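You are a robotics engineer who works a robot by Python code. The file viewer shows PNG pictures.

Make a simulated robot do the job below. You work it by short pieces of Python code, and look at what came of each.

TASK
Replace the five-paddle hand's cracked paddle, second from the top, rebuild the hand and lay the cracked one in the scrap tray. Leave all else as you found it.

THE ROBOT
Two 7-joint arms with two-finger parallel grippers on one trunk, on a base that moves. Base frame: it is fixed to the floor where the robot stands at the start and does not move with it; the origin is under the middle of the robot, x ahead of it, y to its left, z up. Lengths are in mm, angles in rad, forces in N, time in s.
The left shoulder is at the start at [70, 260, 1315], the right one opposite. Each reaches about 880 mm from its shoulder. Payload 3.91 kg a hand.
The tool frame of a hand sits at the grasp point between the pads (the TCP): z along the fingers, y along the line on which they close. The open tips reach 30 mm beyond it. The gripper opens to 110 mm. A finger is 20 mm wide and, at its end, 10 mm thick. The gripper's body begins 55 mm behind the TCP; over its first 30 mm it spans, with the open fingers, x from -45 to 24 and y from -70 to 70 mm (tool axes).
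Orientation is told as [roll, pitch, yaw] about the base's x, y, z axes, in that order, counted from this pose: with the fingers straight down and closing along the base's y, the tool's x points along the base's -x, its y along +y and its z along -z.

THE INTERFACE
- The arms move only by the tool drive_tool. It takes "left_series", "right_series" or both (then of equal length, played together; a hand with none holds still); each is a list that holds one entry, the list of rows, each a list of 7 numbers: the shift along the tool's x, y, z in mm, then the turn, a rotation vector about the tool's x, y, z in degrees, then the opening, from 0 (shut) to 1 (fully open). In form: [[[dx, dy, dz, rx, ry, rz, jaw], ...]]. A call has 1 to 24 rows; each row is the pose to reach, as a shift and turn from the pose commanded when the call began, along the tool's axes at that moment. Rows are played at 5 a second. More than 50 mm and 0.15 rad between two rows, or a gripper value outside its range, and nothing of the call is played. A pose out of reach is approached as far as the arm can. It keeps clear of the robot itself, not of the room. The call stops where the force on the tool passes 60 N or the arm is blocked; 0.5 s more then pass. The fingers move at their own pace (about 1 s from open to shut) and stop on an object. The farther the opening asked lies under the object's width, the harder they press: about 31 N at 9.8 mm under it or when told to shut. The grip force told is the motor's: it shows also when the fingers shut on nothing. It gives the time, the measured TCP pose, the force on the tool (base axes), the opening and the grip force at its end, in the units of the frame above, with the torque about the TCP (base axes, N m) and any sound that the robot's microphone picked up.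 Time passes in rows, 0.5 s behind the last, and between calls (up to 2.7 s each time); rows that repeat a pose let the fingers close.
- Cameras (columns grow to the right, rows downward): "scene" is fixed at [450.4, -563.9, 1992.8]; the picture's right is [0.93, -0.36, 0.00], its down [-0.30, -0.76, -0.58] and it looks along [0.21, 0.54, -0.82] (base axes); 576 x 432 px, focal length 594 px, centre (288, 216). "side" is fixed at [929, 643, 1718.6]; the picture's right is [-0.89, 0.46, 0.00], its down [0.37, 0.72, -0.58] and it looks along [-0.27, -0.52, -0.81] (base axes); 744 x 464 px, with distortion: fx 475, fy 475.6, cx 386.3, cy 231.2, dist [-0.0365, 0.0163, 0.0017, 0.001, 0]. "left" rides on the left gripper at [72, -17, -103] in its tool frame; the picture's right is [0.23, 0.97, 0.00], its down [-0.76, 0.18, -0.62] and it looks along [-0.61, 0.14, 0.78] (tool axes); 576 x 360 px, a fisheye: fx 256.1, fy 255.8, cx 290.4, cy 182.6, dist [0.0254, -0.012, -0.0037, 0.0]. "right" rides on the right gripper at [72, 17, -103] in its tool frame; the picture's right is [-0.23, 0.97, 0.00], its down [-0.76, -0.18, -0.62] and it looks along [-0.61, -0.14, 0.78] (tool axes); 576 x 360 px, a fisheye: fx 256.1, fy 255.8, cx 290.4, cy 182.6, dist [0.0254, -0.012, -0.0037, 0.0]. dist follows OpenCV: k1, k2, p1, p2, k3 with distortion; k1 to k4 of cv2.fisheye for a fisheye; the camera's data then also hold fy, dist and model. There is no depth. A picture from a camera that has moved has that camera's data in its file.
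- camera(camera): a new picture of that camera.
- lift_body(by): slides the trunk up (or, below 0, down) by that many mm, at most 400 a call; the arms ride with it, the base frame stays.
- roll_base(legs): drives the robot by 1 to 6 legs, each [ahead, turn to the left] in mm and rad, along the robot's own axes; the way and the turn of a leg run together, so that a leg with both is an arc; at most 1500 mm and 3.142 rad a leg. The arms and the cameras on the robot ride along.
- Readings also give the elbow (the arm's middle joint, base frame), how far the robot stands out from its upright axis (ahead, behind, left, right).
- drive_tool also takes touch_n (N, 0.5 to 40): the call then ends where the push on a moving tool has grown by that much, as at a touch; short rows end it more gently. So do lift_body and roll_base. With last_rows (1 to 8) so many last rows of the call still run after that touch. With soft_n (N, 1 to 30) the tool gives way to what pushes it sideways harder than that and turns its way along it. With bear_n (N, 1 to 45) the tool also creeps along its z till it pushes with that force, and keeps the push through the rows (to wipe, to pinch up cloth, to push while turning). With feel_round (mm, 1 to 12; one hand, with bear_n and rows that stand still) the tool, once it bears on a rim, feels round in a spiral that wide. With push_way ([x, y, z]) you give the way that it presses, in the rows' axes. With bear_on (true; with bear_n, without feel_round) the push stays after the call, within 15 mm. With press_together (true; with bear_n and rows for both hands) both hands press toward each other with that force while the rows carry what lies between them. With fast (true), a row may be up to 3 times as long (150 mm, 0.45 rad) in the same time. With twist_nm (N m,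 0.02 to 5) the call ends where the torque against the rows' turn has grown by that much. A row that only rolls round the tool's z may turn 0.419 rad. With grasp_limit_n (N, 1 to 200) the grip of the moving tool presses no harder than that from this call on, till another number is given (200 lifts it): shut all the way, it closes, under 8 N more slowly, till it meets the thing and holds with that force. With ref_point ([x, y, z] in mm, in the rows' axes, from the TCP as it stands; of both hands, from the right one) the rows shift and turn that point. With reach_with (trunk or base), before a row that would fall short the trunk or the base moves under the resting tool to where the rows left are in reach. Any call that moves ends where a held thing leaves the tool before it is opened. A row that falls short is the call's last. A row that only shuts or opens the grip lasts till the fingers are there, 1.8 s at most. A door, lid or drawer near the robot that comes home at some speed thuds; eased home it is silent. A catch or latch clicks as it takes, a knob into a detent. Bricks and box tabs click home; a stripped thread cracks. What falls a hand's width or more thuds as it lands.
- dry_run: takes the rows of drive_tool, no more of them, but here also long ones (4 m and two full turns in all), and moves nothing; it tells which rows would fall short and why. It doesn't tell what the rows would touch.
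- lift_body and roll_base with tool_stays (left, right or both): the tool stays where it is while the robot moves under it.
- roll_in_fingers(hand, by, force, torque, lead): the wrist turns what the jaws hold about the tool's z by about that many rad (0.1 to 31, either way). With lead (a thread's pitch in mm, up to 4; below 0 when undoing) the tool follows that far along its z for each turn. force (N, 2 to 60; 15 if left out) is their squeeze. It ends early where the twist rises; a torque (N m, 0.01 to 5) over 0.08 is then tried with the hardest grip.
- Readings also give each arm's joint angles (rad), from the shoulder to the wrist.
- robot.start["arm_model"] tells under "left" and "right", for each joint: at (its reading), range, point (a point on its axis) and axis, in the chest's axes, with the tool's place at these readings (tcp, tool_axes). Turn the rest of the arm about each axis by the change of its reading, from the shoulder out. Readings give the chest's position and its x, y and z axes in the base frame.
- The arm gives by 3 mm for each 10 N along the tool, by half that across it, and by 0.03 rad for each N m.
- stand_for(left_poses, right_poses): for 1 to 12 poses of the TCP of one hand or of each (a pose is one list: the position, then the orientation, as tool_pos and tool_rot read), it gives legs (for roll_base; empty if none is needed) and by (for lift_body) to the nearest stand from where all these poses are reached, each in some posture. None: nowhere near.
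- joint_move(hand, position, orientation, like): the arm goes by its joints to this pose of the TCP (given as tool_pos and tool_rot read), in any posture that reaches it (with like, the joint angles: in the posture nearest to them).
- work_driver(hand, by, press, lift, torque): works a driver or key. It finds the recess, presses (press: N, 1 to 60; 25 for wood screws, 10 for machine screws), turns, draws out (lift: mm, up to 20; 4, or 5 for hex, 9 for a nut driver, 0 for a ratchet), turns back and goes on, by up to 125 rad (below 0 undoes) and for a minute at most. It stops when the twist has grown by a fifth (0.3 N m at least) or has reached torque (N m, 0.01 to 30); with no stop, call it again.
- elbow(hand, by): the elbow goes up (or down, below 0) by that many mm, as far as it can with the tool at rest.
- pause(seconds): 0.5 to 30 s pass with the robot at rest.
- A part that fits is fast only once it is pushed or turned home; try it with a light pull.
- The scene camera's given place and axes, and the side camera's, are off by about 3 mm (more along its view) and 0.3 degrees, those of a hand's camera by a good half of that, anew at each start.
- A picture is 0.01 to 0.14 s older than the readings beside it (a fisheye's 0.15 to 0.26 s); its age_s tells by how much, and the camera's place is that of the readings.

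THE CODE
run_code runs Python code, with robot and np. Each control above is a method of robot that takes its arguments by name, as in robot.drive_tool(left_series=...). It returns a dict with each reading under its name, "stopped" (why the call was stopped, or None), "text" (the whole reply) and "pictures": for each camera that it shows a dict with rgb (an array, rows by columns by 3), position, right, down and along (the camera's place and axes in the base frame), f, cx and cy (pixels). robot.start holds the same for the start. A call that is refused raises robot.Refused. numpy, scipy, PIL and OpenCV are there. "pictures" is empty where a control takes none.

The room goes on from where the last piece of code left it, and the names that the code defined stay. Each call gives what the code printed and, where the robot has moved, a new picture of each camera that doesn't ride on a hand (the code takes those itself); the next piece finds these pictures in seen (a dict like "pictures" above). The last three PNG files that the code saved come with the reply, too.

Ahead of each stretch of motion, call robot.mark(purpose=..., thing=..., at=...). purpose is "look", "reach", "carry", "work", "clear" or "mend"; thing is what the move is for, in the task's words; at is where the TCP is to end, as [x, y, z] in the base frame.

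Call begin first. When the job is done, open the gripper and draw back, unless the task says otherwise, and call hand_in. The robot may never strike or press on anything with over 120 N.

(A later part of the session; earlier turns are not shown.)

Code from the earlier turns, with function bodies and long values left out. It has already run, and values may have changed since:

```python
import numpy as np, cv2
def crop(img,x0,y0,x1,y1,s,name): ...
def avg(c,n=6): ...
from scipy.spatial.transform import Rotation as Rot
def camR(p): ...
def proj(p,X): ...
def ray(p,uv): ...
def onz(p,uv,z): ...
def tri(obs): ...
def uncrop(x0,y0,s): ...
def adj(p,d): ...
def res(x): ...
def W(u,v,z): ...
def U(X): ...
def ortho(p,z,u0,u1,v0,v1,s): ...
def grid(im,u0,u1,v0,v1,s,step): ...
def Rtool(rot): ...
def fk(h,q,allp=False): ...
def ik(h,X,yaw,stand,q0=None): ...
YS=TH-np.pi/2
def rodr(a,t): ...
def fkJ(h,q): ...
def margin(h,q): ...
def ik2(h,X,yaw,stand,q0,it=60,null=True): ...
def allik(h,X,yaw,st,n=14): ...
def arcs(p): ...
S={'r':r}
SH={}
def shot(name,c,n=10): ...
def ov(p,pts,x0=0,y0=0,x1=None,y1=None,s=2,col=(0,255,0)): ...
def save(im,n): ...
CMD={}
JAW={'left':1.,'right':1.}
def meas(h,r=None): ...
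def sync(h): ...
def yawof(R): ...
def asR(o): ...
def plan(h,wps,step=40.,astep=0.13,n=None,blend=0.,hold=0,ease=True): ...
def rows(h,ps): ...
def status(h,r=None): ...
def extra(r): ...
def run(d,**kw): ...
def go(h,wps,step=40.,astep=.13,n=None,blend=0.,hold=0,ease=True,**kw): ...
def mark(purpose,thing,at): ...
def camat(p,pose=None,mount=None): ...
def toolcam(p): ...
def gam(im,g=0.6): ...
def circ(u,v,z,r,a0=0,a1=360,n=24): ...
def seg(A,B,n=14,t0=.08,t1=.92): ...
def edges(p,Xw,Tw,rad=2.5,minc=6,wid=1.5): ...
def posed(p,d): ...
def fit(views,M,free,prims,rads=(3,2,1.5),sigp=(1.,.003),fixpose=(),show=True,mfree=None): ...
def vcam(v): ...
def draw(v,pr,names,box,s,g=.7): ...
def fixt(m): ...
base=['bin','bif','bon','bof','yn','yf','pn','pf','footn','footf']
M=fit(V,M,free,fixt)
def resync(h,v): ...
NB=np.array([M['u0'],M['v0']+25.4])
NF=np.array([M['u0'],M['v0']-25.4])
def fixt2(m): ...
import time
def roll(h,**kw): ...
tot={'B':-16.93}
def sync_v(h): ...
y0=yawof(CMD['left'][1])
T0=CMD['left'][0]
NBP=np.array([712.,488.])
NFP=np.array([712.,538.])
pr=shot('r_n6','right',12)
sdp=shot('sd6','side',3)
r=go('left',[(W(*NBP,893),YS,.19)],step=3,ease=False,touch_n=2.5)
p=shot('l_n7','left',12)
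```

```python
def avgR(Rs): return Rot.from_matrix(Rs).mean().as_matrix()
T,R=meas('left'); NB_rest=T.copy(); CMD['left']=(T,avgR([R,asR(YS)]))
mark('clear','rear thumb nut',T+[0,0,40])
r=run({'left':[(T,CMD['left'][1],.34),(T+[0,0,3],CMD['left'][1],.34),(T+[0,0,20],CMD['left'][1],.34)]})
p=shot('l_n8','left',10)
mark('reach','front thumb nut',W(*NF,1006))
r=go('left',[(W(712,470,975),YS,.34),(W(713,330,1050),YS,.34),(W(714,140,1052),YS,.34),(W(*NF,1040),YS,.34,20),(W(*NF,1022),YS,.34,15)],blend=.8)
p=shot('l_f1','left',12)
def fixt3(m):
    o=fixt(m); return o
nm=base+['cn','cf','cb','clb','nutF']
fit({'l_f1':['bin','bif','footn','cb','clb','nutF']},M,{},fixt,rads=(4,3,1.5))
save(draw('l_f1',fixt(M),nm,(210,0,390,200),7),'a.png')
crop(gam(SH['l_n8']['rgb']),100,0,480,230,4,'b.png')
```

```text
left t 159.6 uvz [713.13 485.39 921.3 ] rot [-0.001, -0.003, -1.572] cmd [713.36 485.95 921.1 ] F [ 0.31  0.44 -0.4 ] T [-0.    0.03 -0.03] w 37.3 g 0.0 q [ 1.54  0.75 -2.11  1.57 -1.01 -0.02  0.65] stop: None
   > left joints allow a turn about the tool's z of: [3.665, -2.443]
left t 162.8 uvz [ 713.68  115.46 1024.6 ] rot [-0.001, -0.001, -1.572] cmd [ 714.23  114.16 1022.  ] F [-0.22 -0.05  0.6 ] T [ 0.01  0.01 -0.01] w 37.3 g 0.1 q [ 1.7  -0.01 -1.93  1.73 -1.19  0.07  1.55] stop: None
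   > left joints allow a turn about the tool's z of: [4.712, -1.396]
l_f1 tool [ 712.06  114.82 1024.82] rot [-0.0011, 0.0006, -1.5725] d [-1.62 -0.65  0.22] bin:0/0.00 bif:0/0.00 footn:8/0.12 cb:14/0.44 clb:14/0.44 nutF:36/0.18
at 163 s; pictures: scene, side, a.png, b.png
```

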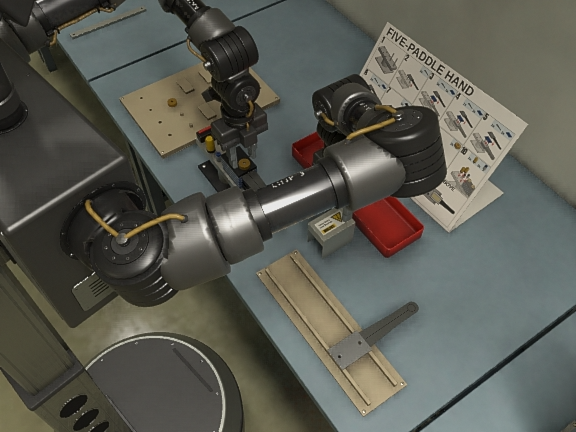

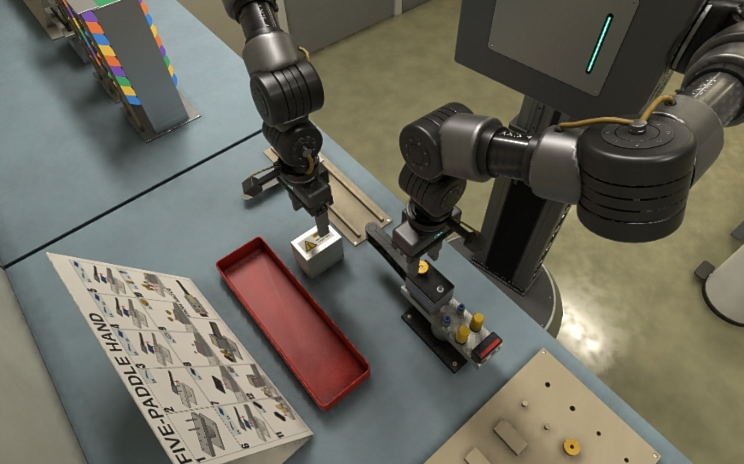

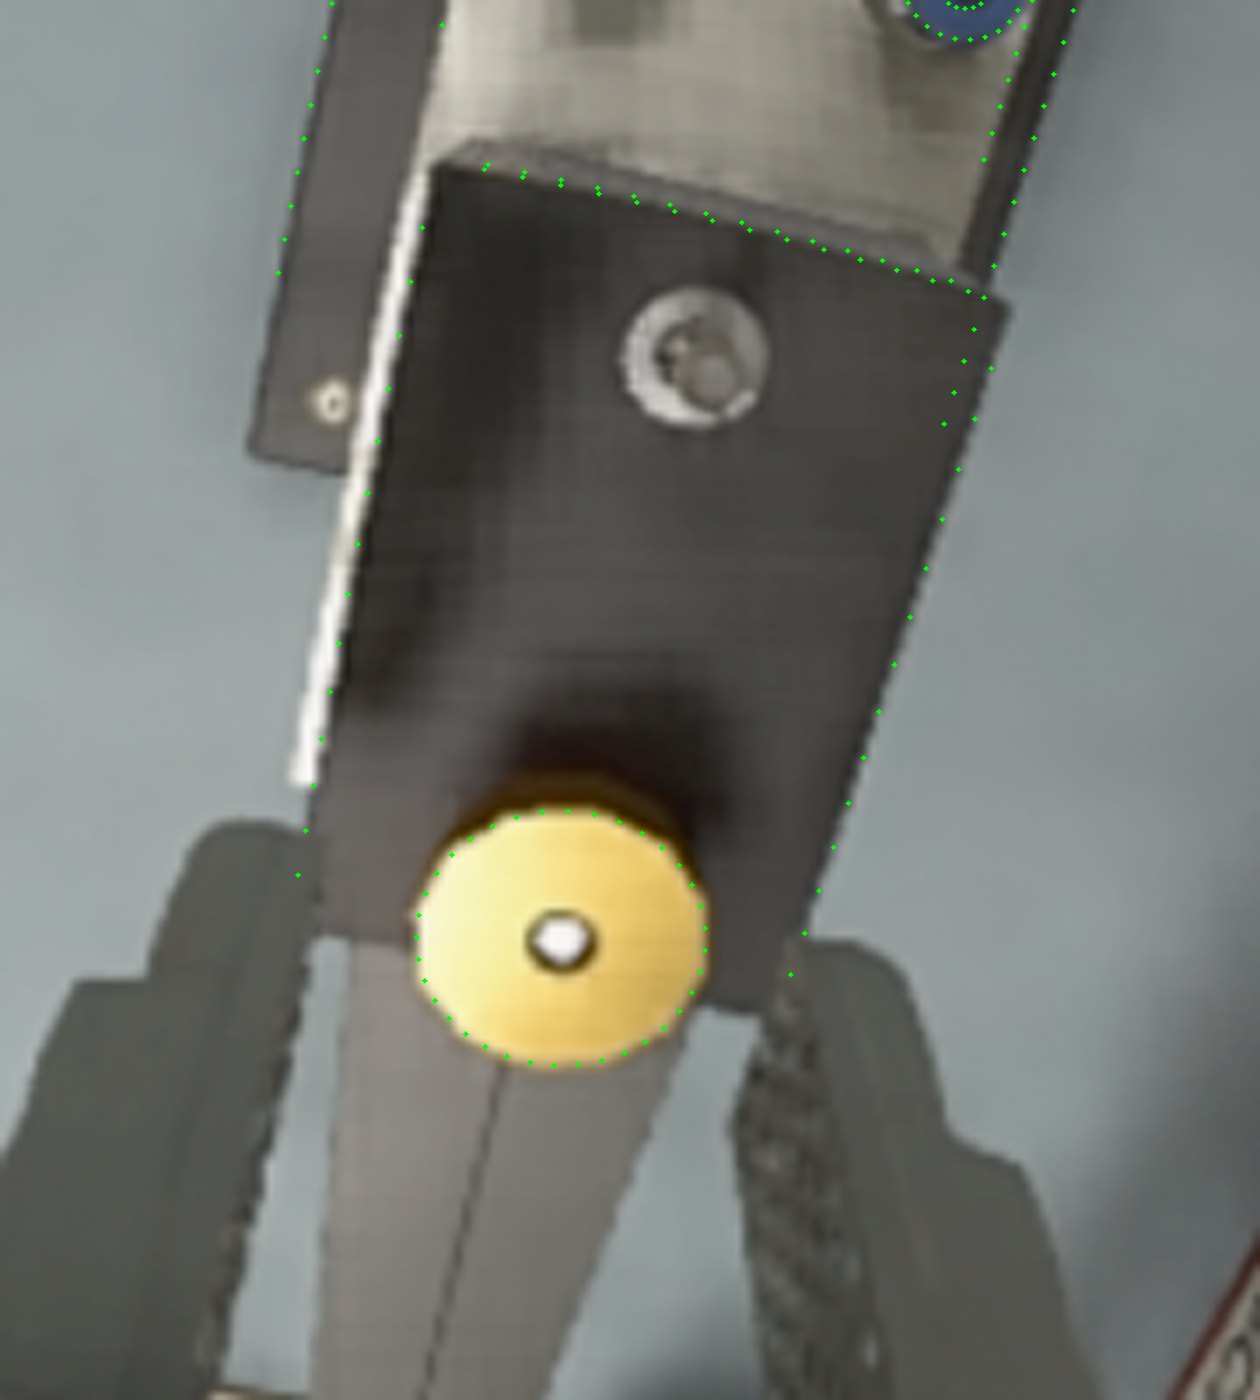

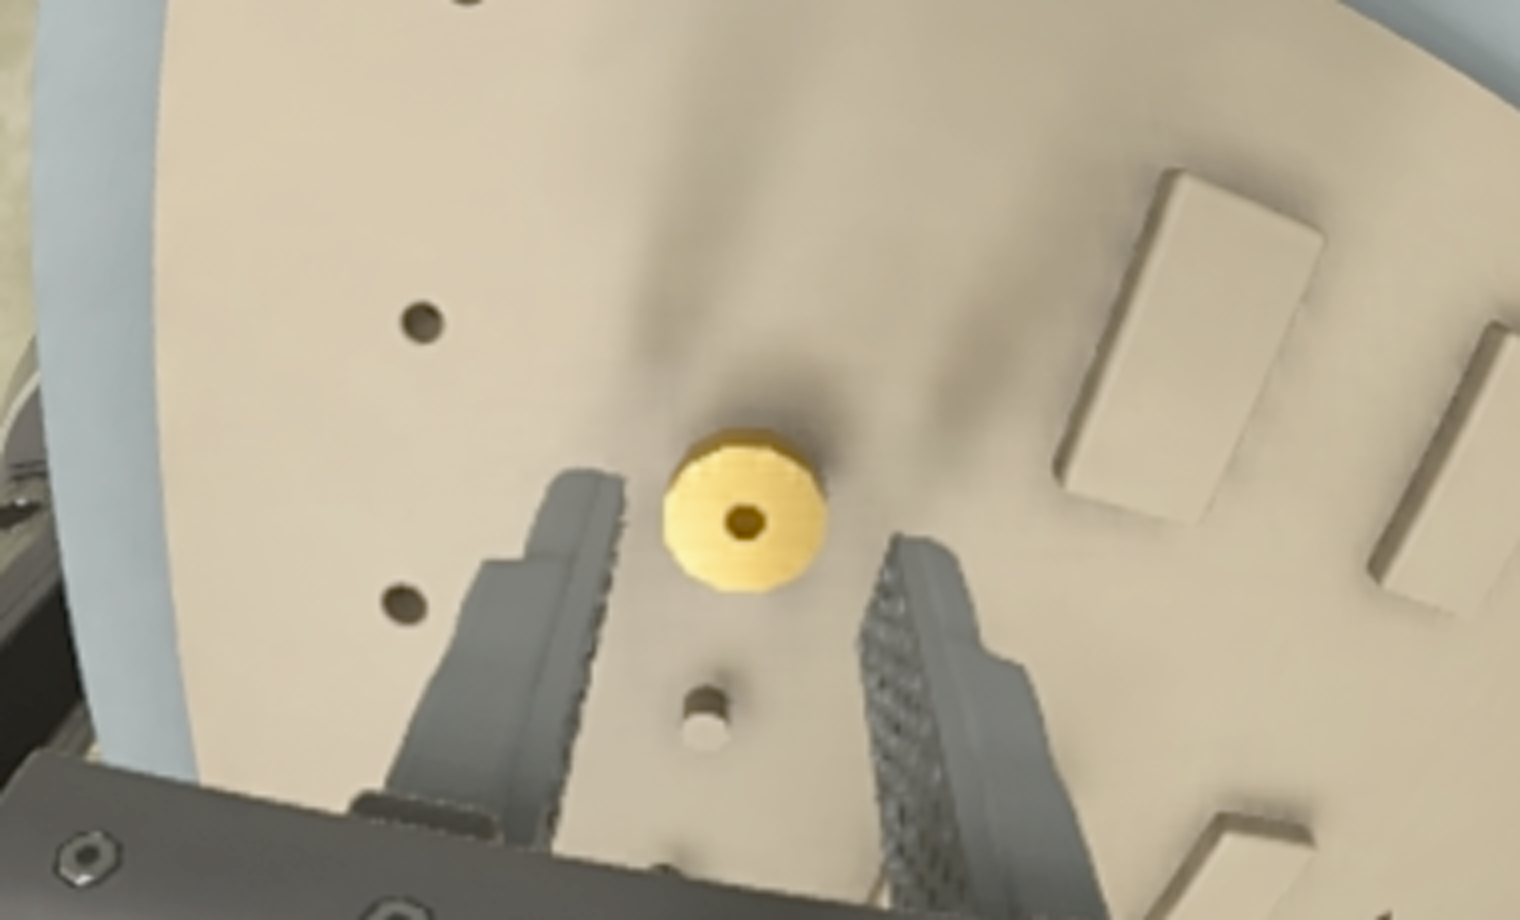

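```python
resync('left','l_f1')
ps=plan('left',[(W(NF[0]-.4,NF[1]-.3,1006.3),YS,.30)],step=8)
r=run({'left':ps})
p=shot('l_f2','left',12)
m=fit({'l_f2':['footn','cb','nutF']},M,{},fixt,rads=(4,3,1.5))
err=U(SH['l_f2']['pose'][0])[:2]-NF; print(err)
save(draw('l_f2',fixt(M),['footn','cb','nutF','cn','cf'],(210,0,390,200),7),'a.png')
```

```text
left t 164.0 uvz [ 714.28  113.17 1005.1 ] rot [-0.003, -0.003, -1.572] cmd [ 713.83  113.86 1006.3 ] F [0.44 0.1  0.6 ] T [-0.03  0.06 -0.02] w 33.1 g 0.0 q [ 1.66 -0.02 -1.96  1.7  -1.17  0.05  1.53] stop: None
   > left joints allow a turn about the tool's z of: [4.712, -1.571]
l_f2 tool [ 714.01  113.82 1005.21] rot [-0.0028, -0.0035, -1.5733] d [-0.27  0.65  0.11] footn:8/0.13 cb:14/0.16 nutF:36/0.22
[-0.22 -0.34]
at 164 s; pictures: scene, side, a.png
```

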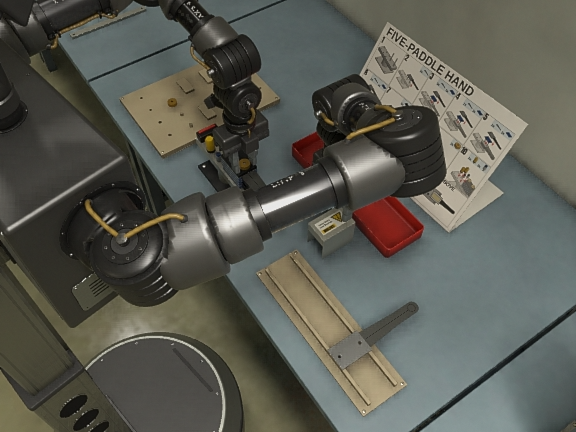

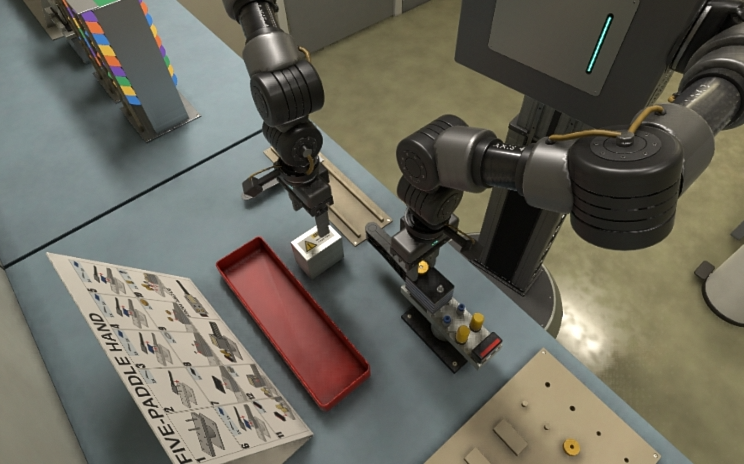

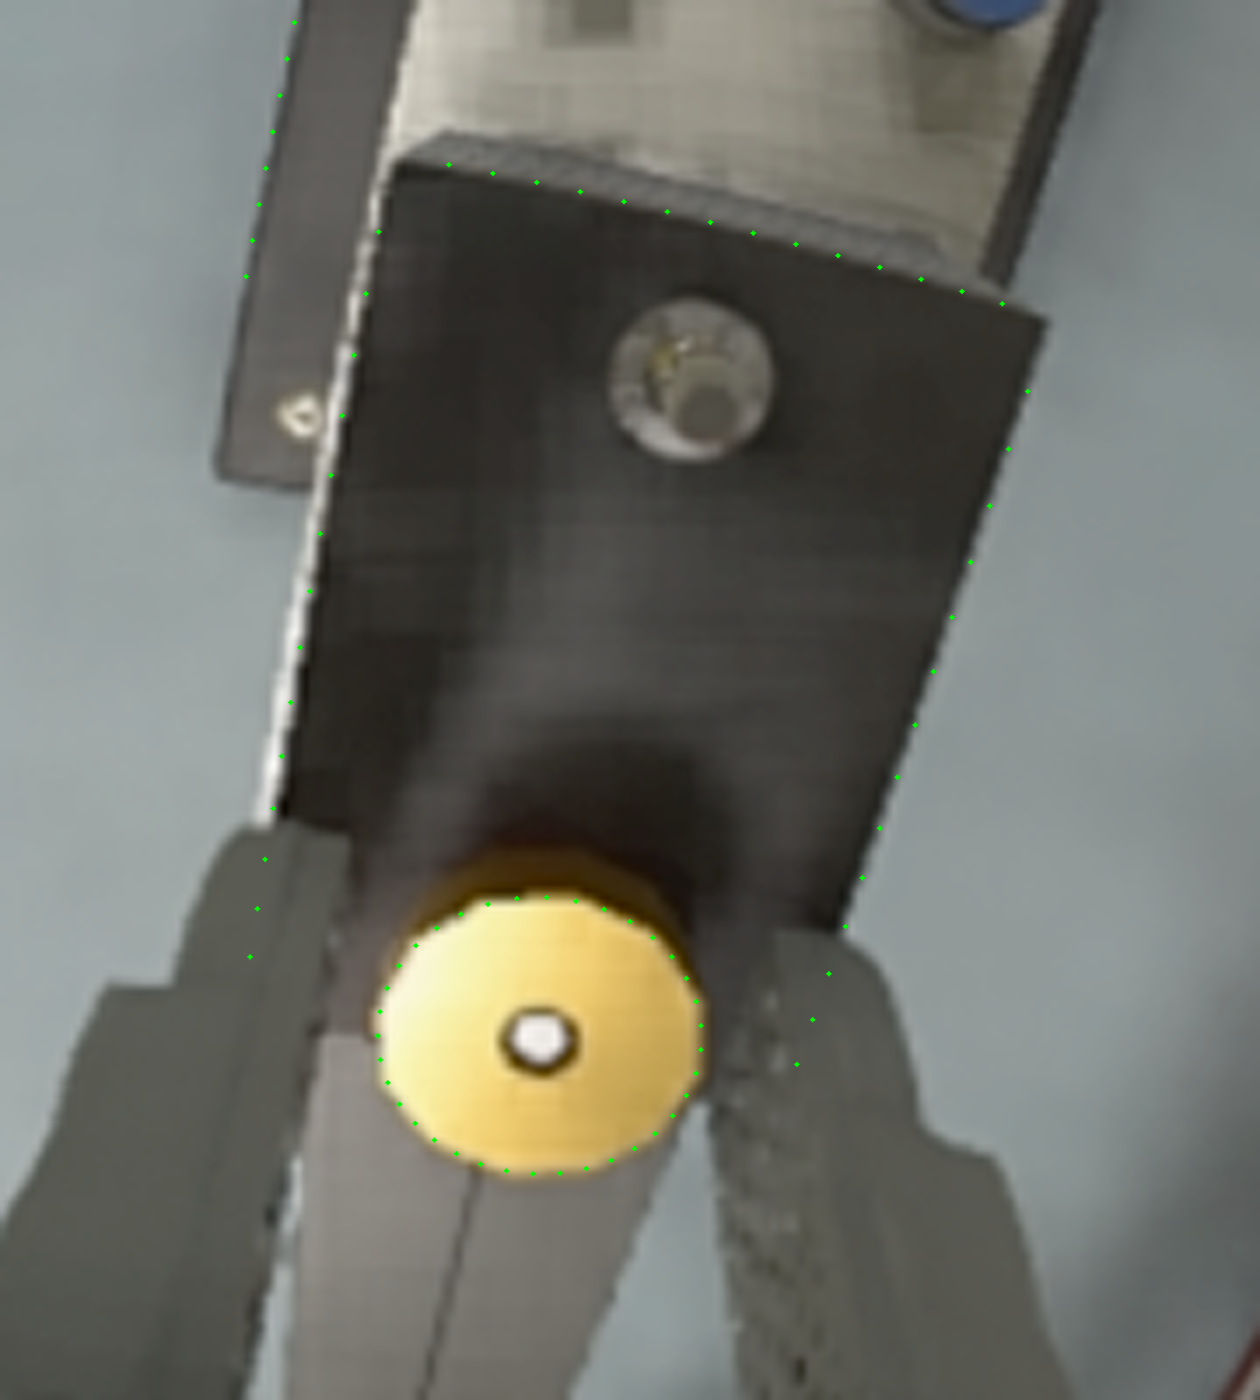

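```python
mark('work','front thumb nut',W(*NF,1015))
r=roll('left',by=-31,lead=-1.0,force=15,torque=0.8); tot['F']=r['fingers rolled']
p=shot('l_f3','left',8)
if r['stopped'] is None:
    r=roll('left',by=-31,lead=-1.0,force=15); tot['F']+=r['fingers rolled']
print(tot)
p=shot('l_f4','left',12); pr=shot('r_f4','right',12)
crop(gam(p['rgb']),150,0,430,230,5,'a.png')
crop(gam(pr['rgb']),40,160,200,280,9,'b.png')
```

```text
left t 232.1 uvz [ 716.12  114.9  1005.5 ] rot [-0.001, 0.005, -0.351] cmd [ 713.83  113.86 1006.3 ] F [ 0.03 -0.31 -0.7 ] T [ 0.02 -0.04 -0.02] w 39.1 g 0.1 q [ 1.52  0.02 -1.7   1.66 -1.45 -0.06  2.68] stop: None
   > left_mean force: [-0.02, -0.04, 0.09]
   > right_mean force: [0.14, 0.03, -0.17]
   > fingers rolled: -16.93
   > strokes: 6
left t 285.8 uvz [ 715.68  113.46 1013.7 ] rot [-0.001, -0.006, -0.531] cmd [ 713.83  113.86 1006.3 ] F [-0.11 -0.49 -1.  ] T [-0.   -0.01 -0.04] w 25.0 g 14.0 q [ 1.59  0.02 -1.76  1.7  -1.37 -0.    2.55] stop: it has come off its thread and is still held
   > fingers rolled: -12.392
   > strokes: 5
   > stopped: it has come off its thread and is still held
{'B': -29.496000000000002, 'F': -29.322}
at 286 s; pictures: scene, side, a.png, b.png
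```

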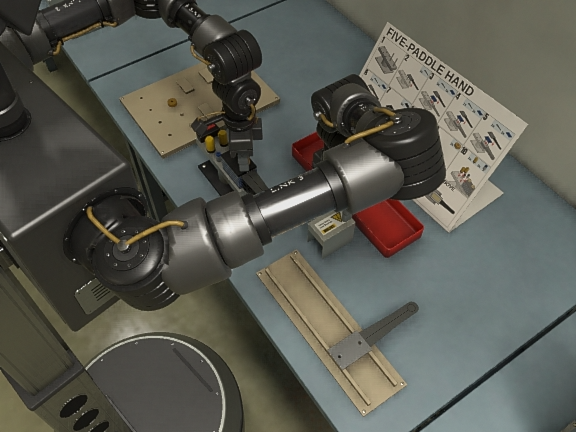

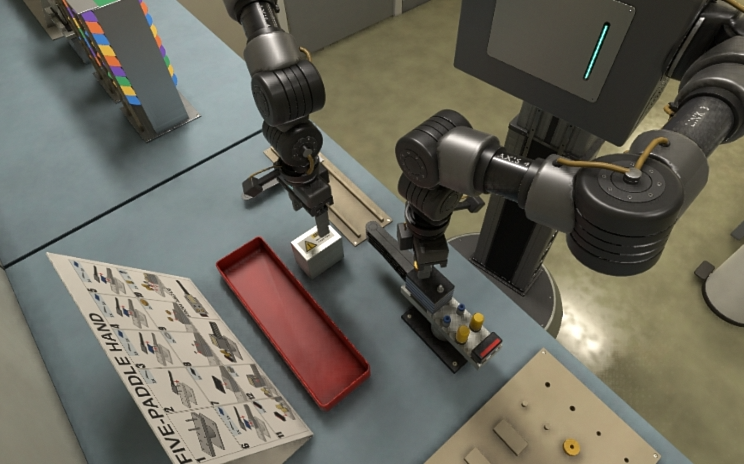

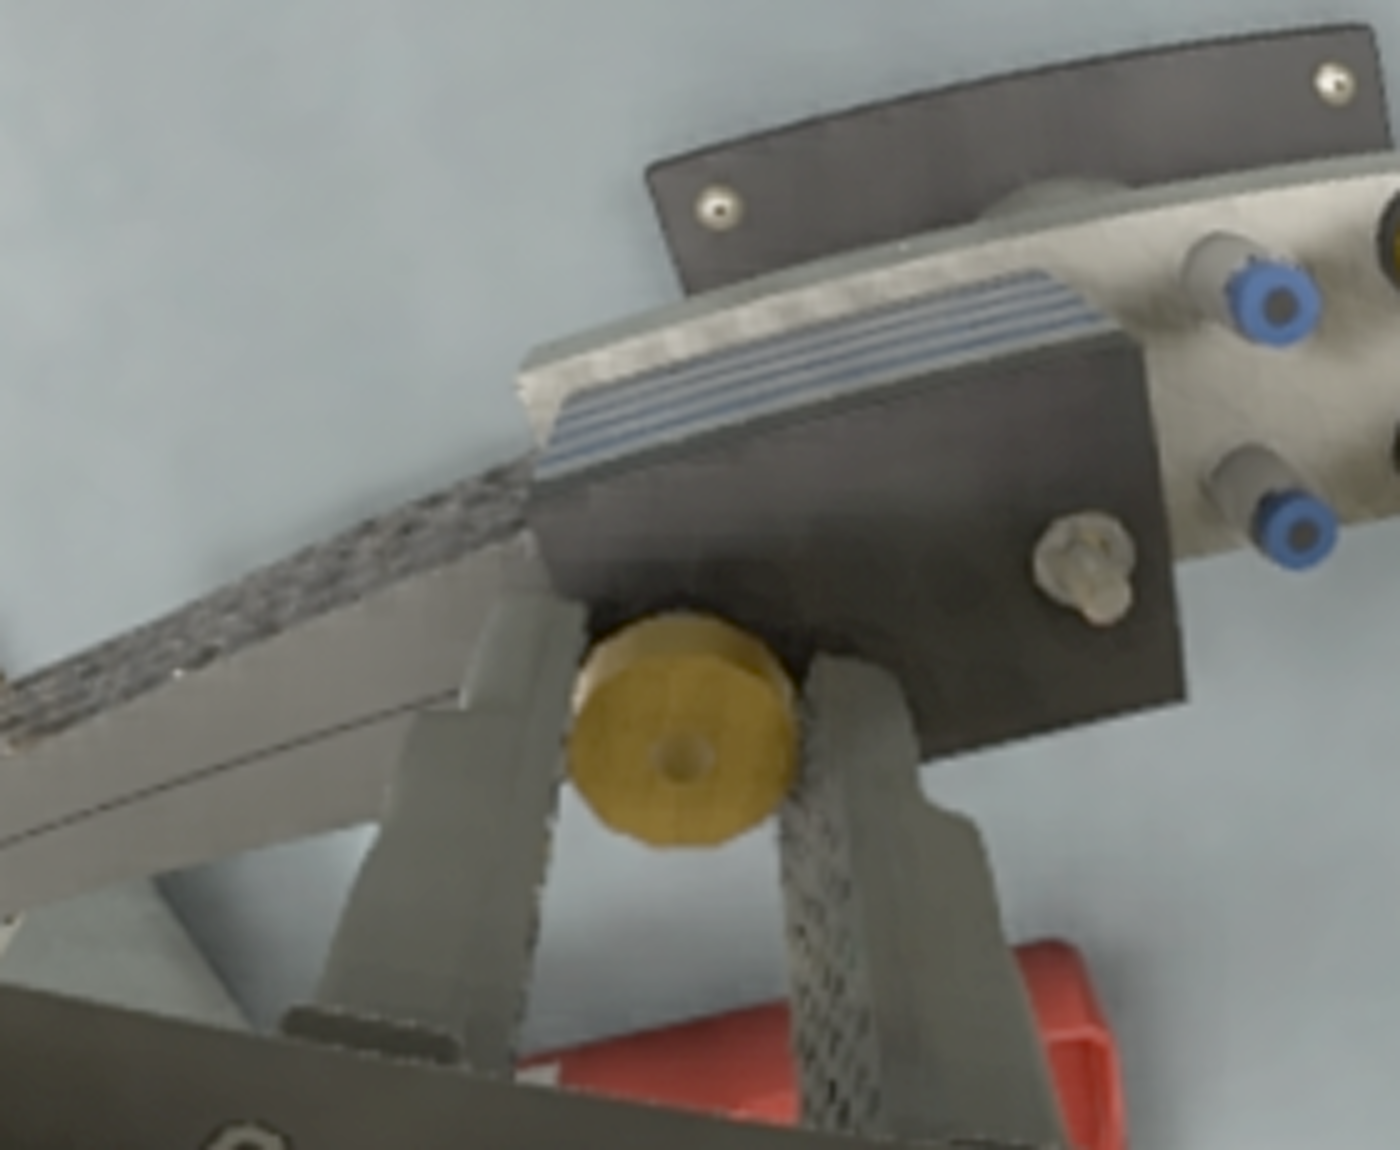

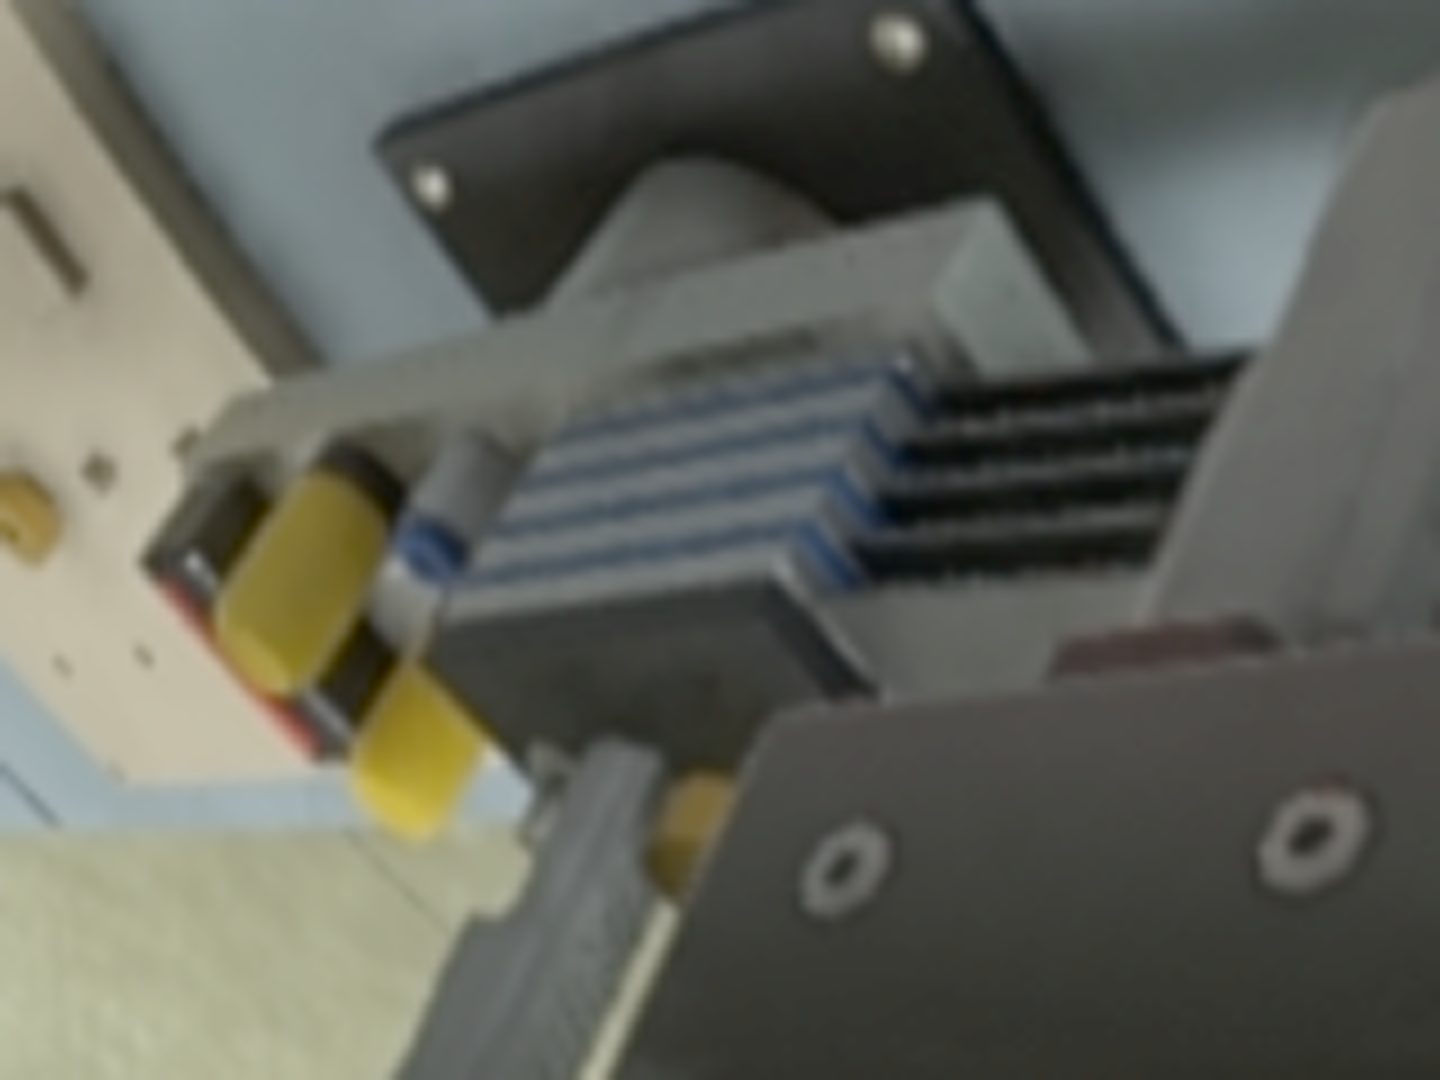

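```python
T,R=meas('left'); y0=yawof(R); CMD['left']=(T,avgR([R,asR(y0)])); JAW['left']=.19
mark('carry','front thumb nut',W(*NFP,899))
r=go('left',[(T+[0,0,14],y0,.19,8),(T+[0,0,32],y0,.19,20),(W(713,330,1045),y0-.6,.19),(W(712,520,975),YS,.19),(W(*NFP,940),YS,.19,30),(W(*NFP,910),YS,.19,18)],blend=.8)
r=go('left',[(W(*NFP,892),YS,.19)],step=3,ease=False,touch_n=2.5)
p=shot('l_f5','left',12); pr=shot('r_f5','right',12); sdp=shot('sd7','side',3)
crop(gam(p['rgb']),100,0,480,230,4,'a.png')
crop(gam(pr['rgb']),40,160,200,280,9,'b.png')
crop(sdp['rgb'],360,215,480,325,10,'c.png')
```

```text
left t 290.0 uvz [709.46 540.47 908.2 ] rot [-0.001, 0.003, -1.563] cmd [712. 538. 910.] F [ 0.03  1.02 -0.3 ] T [0.01 0.04 0.  ] w 25.0 g 13.9 q [ 1.57  0.81 -2.19  1.48 -0.96  0.05  0.53] stop: None
   > left joints allow a turn about the tool's z of: [3.665, -2.618]
left t 291.6 uvz [709.31 539.38 897.6 ] rot [-0.001, 0.003, -1.563] cmd [712. 538. 892.] F [-0.46 -0.2   0.3 ] T [0.   0.   0.02] w 25.0 g 14.2 q [ 1.55  0.8  -2.19  1.46 -0.94  0.05  0.53] stop: stopped in row 5 (left hand): the force on the tool changed by as much as was asked; the commanded pose now lies on the row's line, as far along as the tool got
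   > left joints allow a turn about the tool's z of: [3.665, -2.618]
   > stopped in row 5 (left hand): the force on the tool changed by as much as was asked; the commanded pose now lies on the row's line, as far along as the tool got
at 292 s; pictures: scene, side, a.png, b.png, c.png
```

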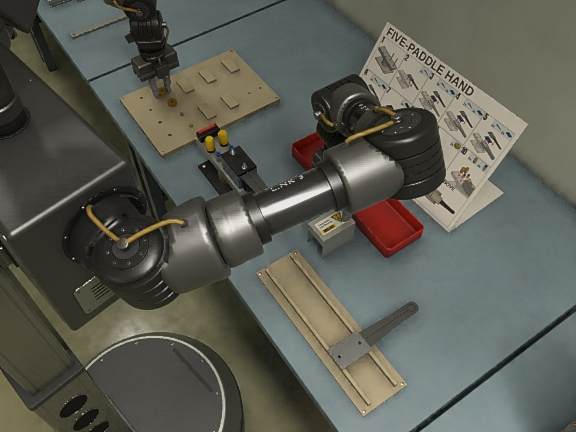

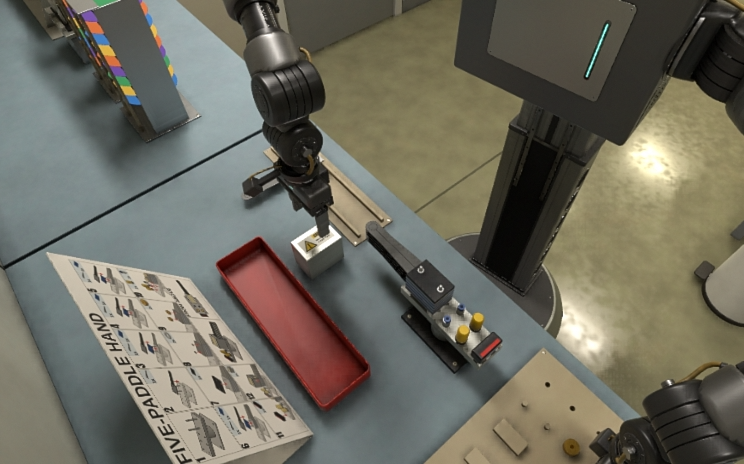

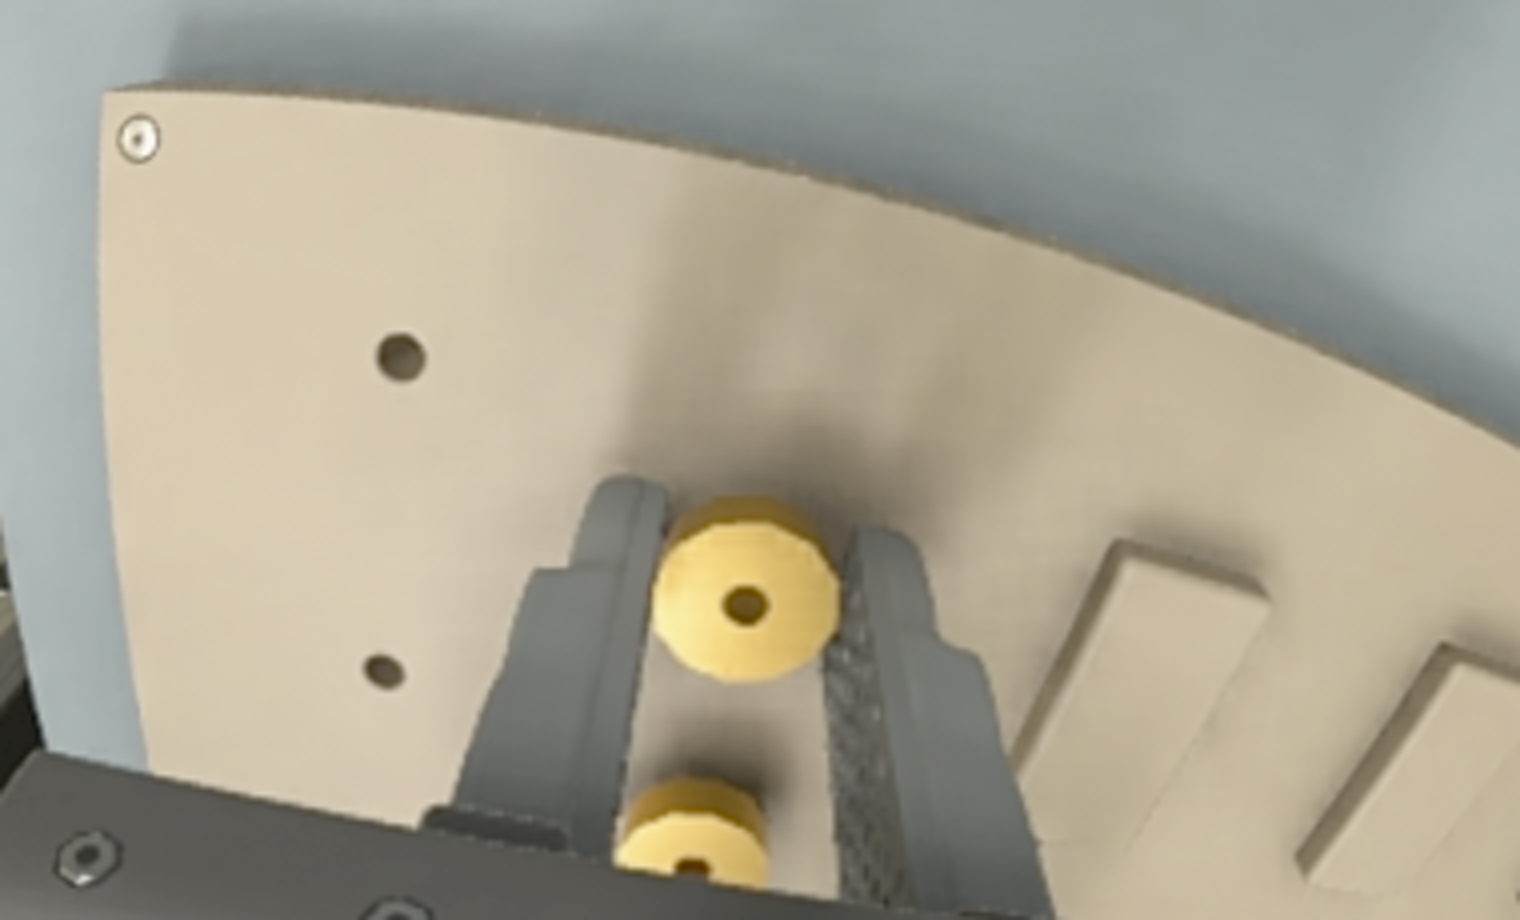

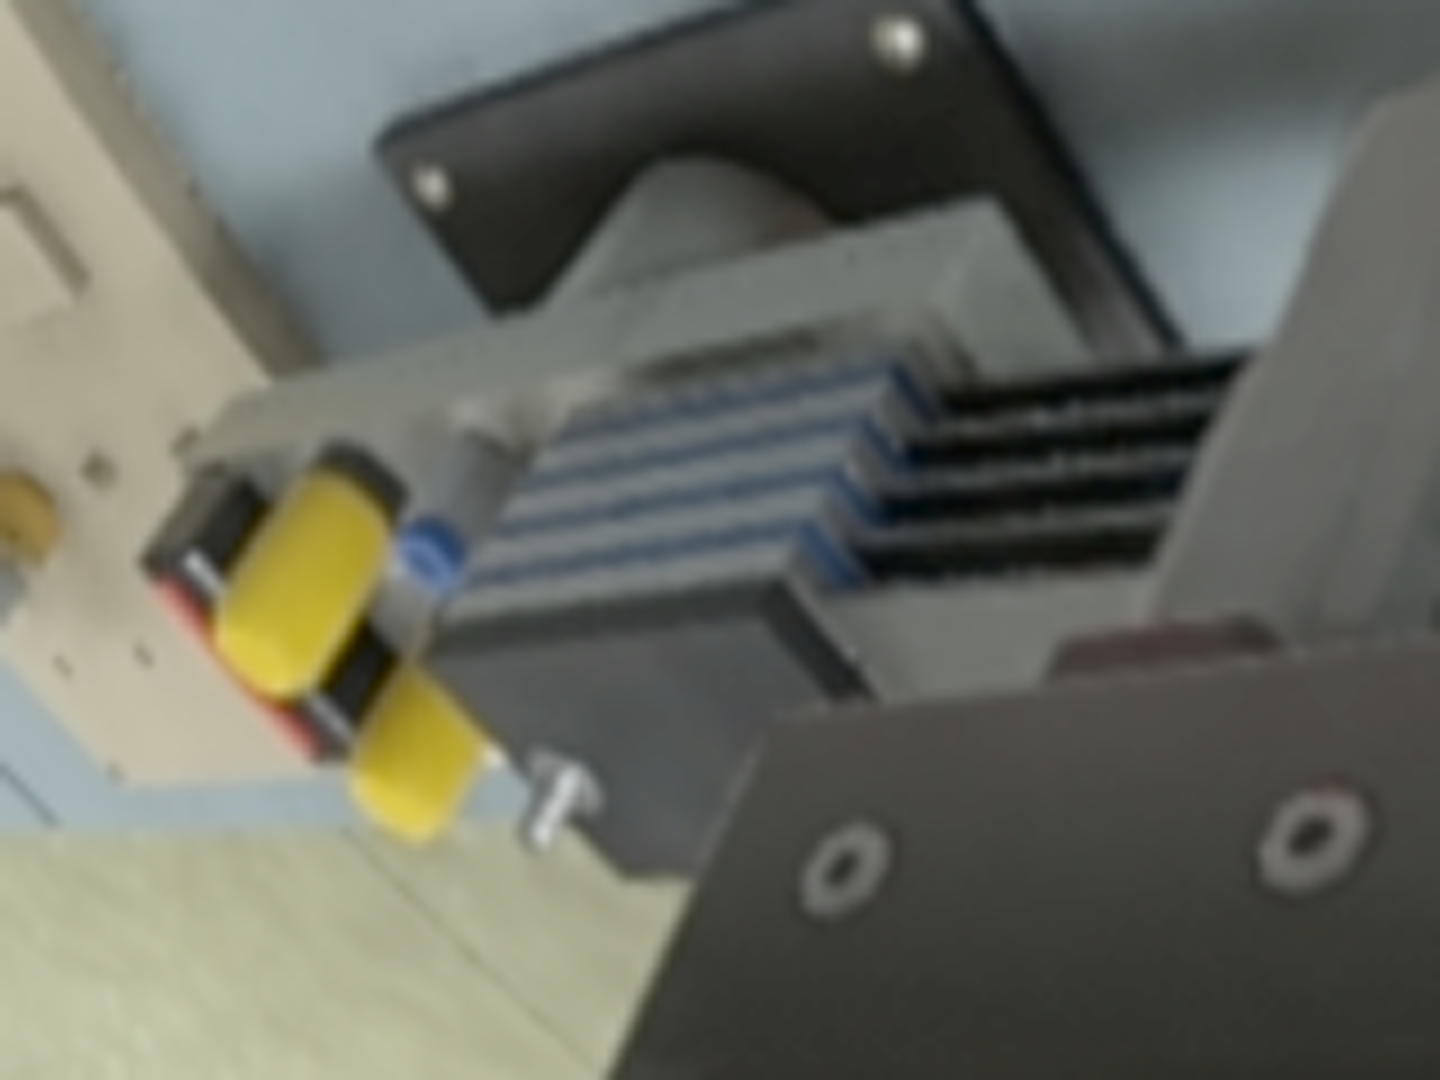

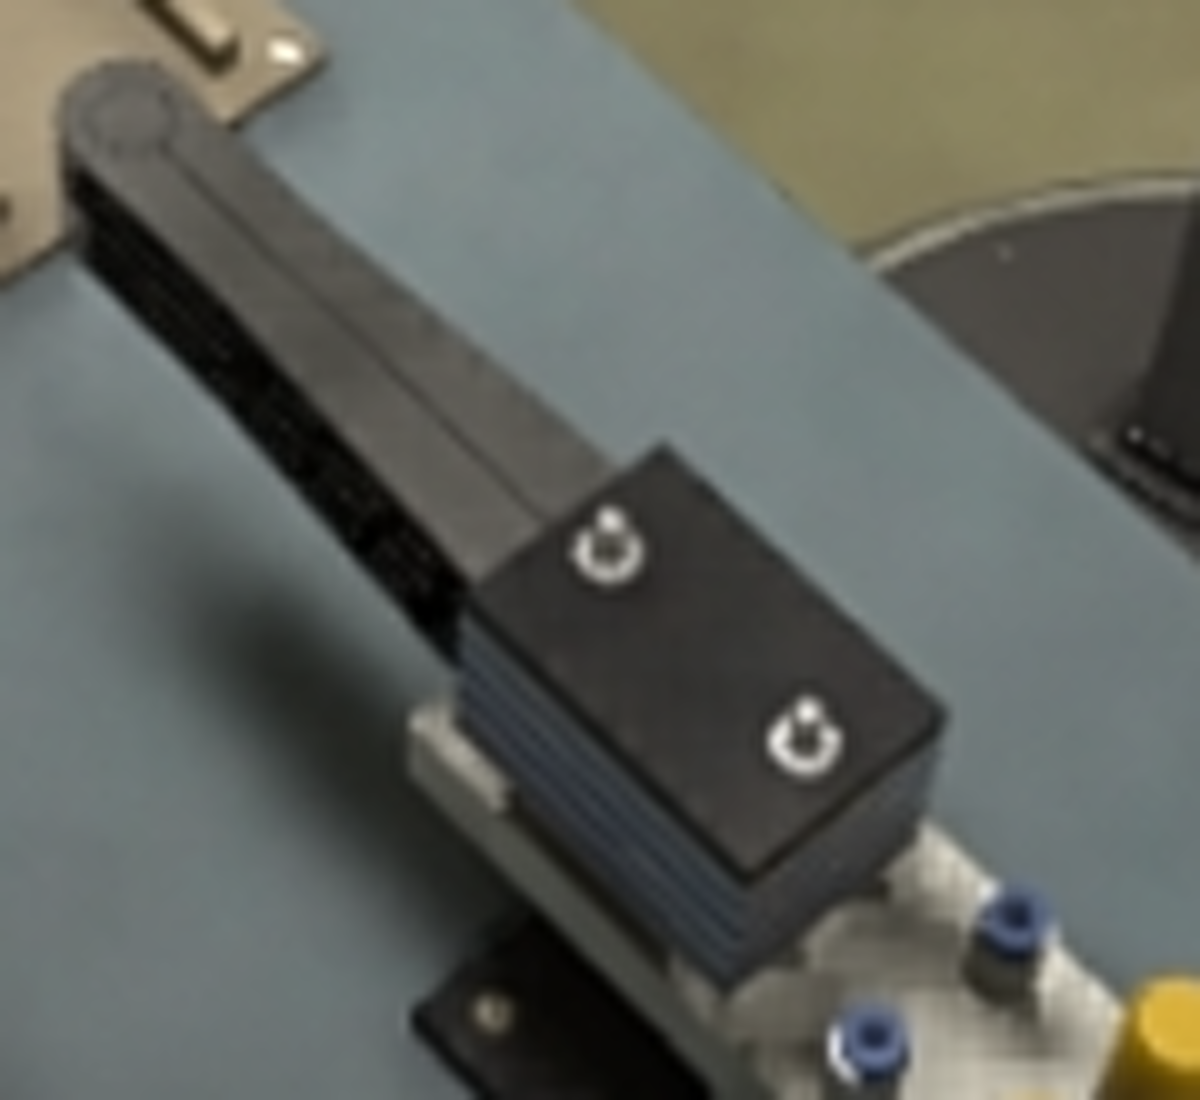

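```python
T,R=meas('left'); NF_rest=T.copy(); CMD['left']=(T,R)
mark('clear','front thumb nut',T+[0,0,22])
r=run({'left':[(T,R,.34),(T+[0,0,3],R,.34),(T+[0,0,22],R,.34)]})
p=shot('l_f6','left',10)
mark('reach','rear washer',W(*NB,1001))
r=go('left',[(W(712,515,975),YS,.3),(W(713,350,1050),YS,.2),(W(714,190,1052),YS,.2),(W(NB[0]+1,NB[1],1040),YS,.2,20),(W(NB[0]+1,NB[1],1020),YS,.2,15)],blend=.8)
p=shot('l_w1','left',16)
M.update(wz=972.5,wr=7.,wBu=0,wBv=0,wFu=0,wFv=0,sz=985.,sr=2.1)
def fixw(m):
    o=fixt(m); u,v=m['u0'],m['v0']
    for k,sg in [('B',1),('F',-1)]:
        o['w'+k]=circ(u+m['w'+k+'u'],v+sg*25.4+m['w'+k+'v'],m['wz'],m['wr'],-40,220,20)
        o['s'+k]=circ(u,v+sg*25.4,m['sz'],m['sr'],n=12)
    return o
FIX=['bin','bif','pn','pf','footn','footf']
Mw=fit({'l_w1':FIX+['cb','clb','ct1','ct2']},M,dict(cz=2,cu=1,cv=1,cp=.01),fixw,rads=(4,3,1.5))
save(draw('l_w1',fixw(Mw),FIX+['cb','clb','ct1','ct2','wB','wF','sB','sF'],(210,0,390,220),6),'a.png')
crop(gam(p['rgb']),250,100,330,215,12,'b.png')
```

```text
left t 293.0 uvz [707.07 539.9  920.2 ] rot [0.0, 0.003, -1.563] cmd [709.31 539.38 919.6 ] F [ 0.49 -0.11  0.8 ] T [ 0.03  0.01 -0.01] w 37.2 g 0.0 q [ 1.59  0.82 -2.17  1.51 -0.99  0.05  0.54] stop: None
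   > left joints allow a turn about the tool's z of: [3.665, -2.618]
left t 296.1 uvz [ 713.86  163.28 1022.3 ] rot [0.004, -0.004, -1.575] cmd [ 715.23  164.96 1020.  ] F [0.07 0.29 0.6 ] T [ 0.   -0.03  0.06] w 22.1 g 0.0 q [ 1.74  0.12 -1.96  1.82 -1.17  0.07  1.51] stop: None
   > left joints allow a turn about the tool's z of: [4.712, -1.571]
l_w1 tool [ 712.6   162.91 1024.14] rot [0.0024, -0.0042, -1.572] d [-1.27 -0.37  1.84] bin:20/0.07 bif:20/0.07 pn:14/0.09 pf:14/0.10 footn:17/0.11 footf:18/0.08 cb:14/0.10 clb:14/0.12 ct1:0/0.00 ct2:4/0.09
{'cz': 970.976, 'cu': 0.04, 'cv': -0.157, 'cp': 0.001}
at 296 s; pictures: scene, side, a.png, b.png
```

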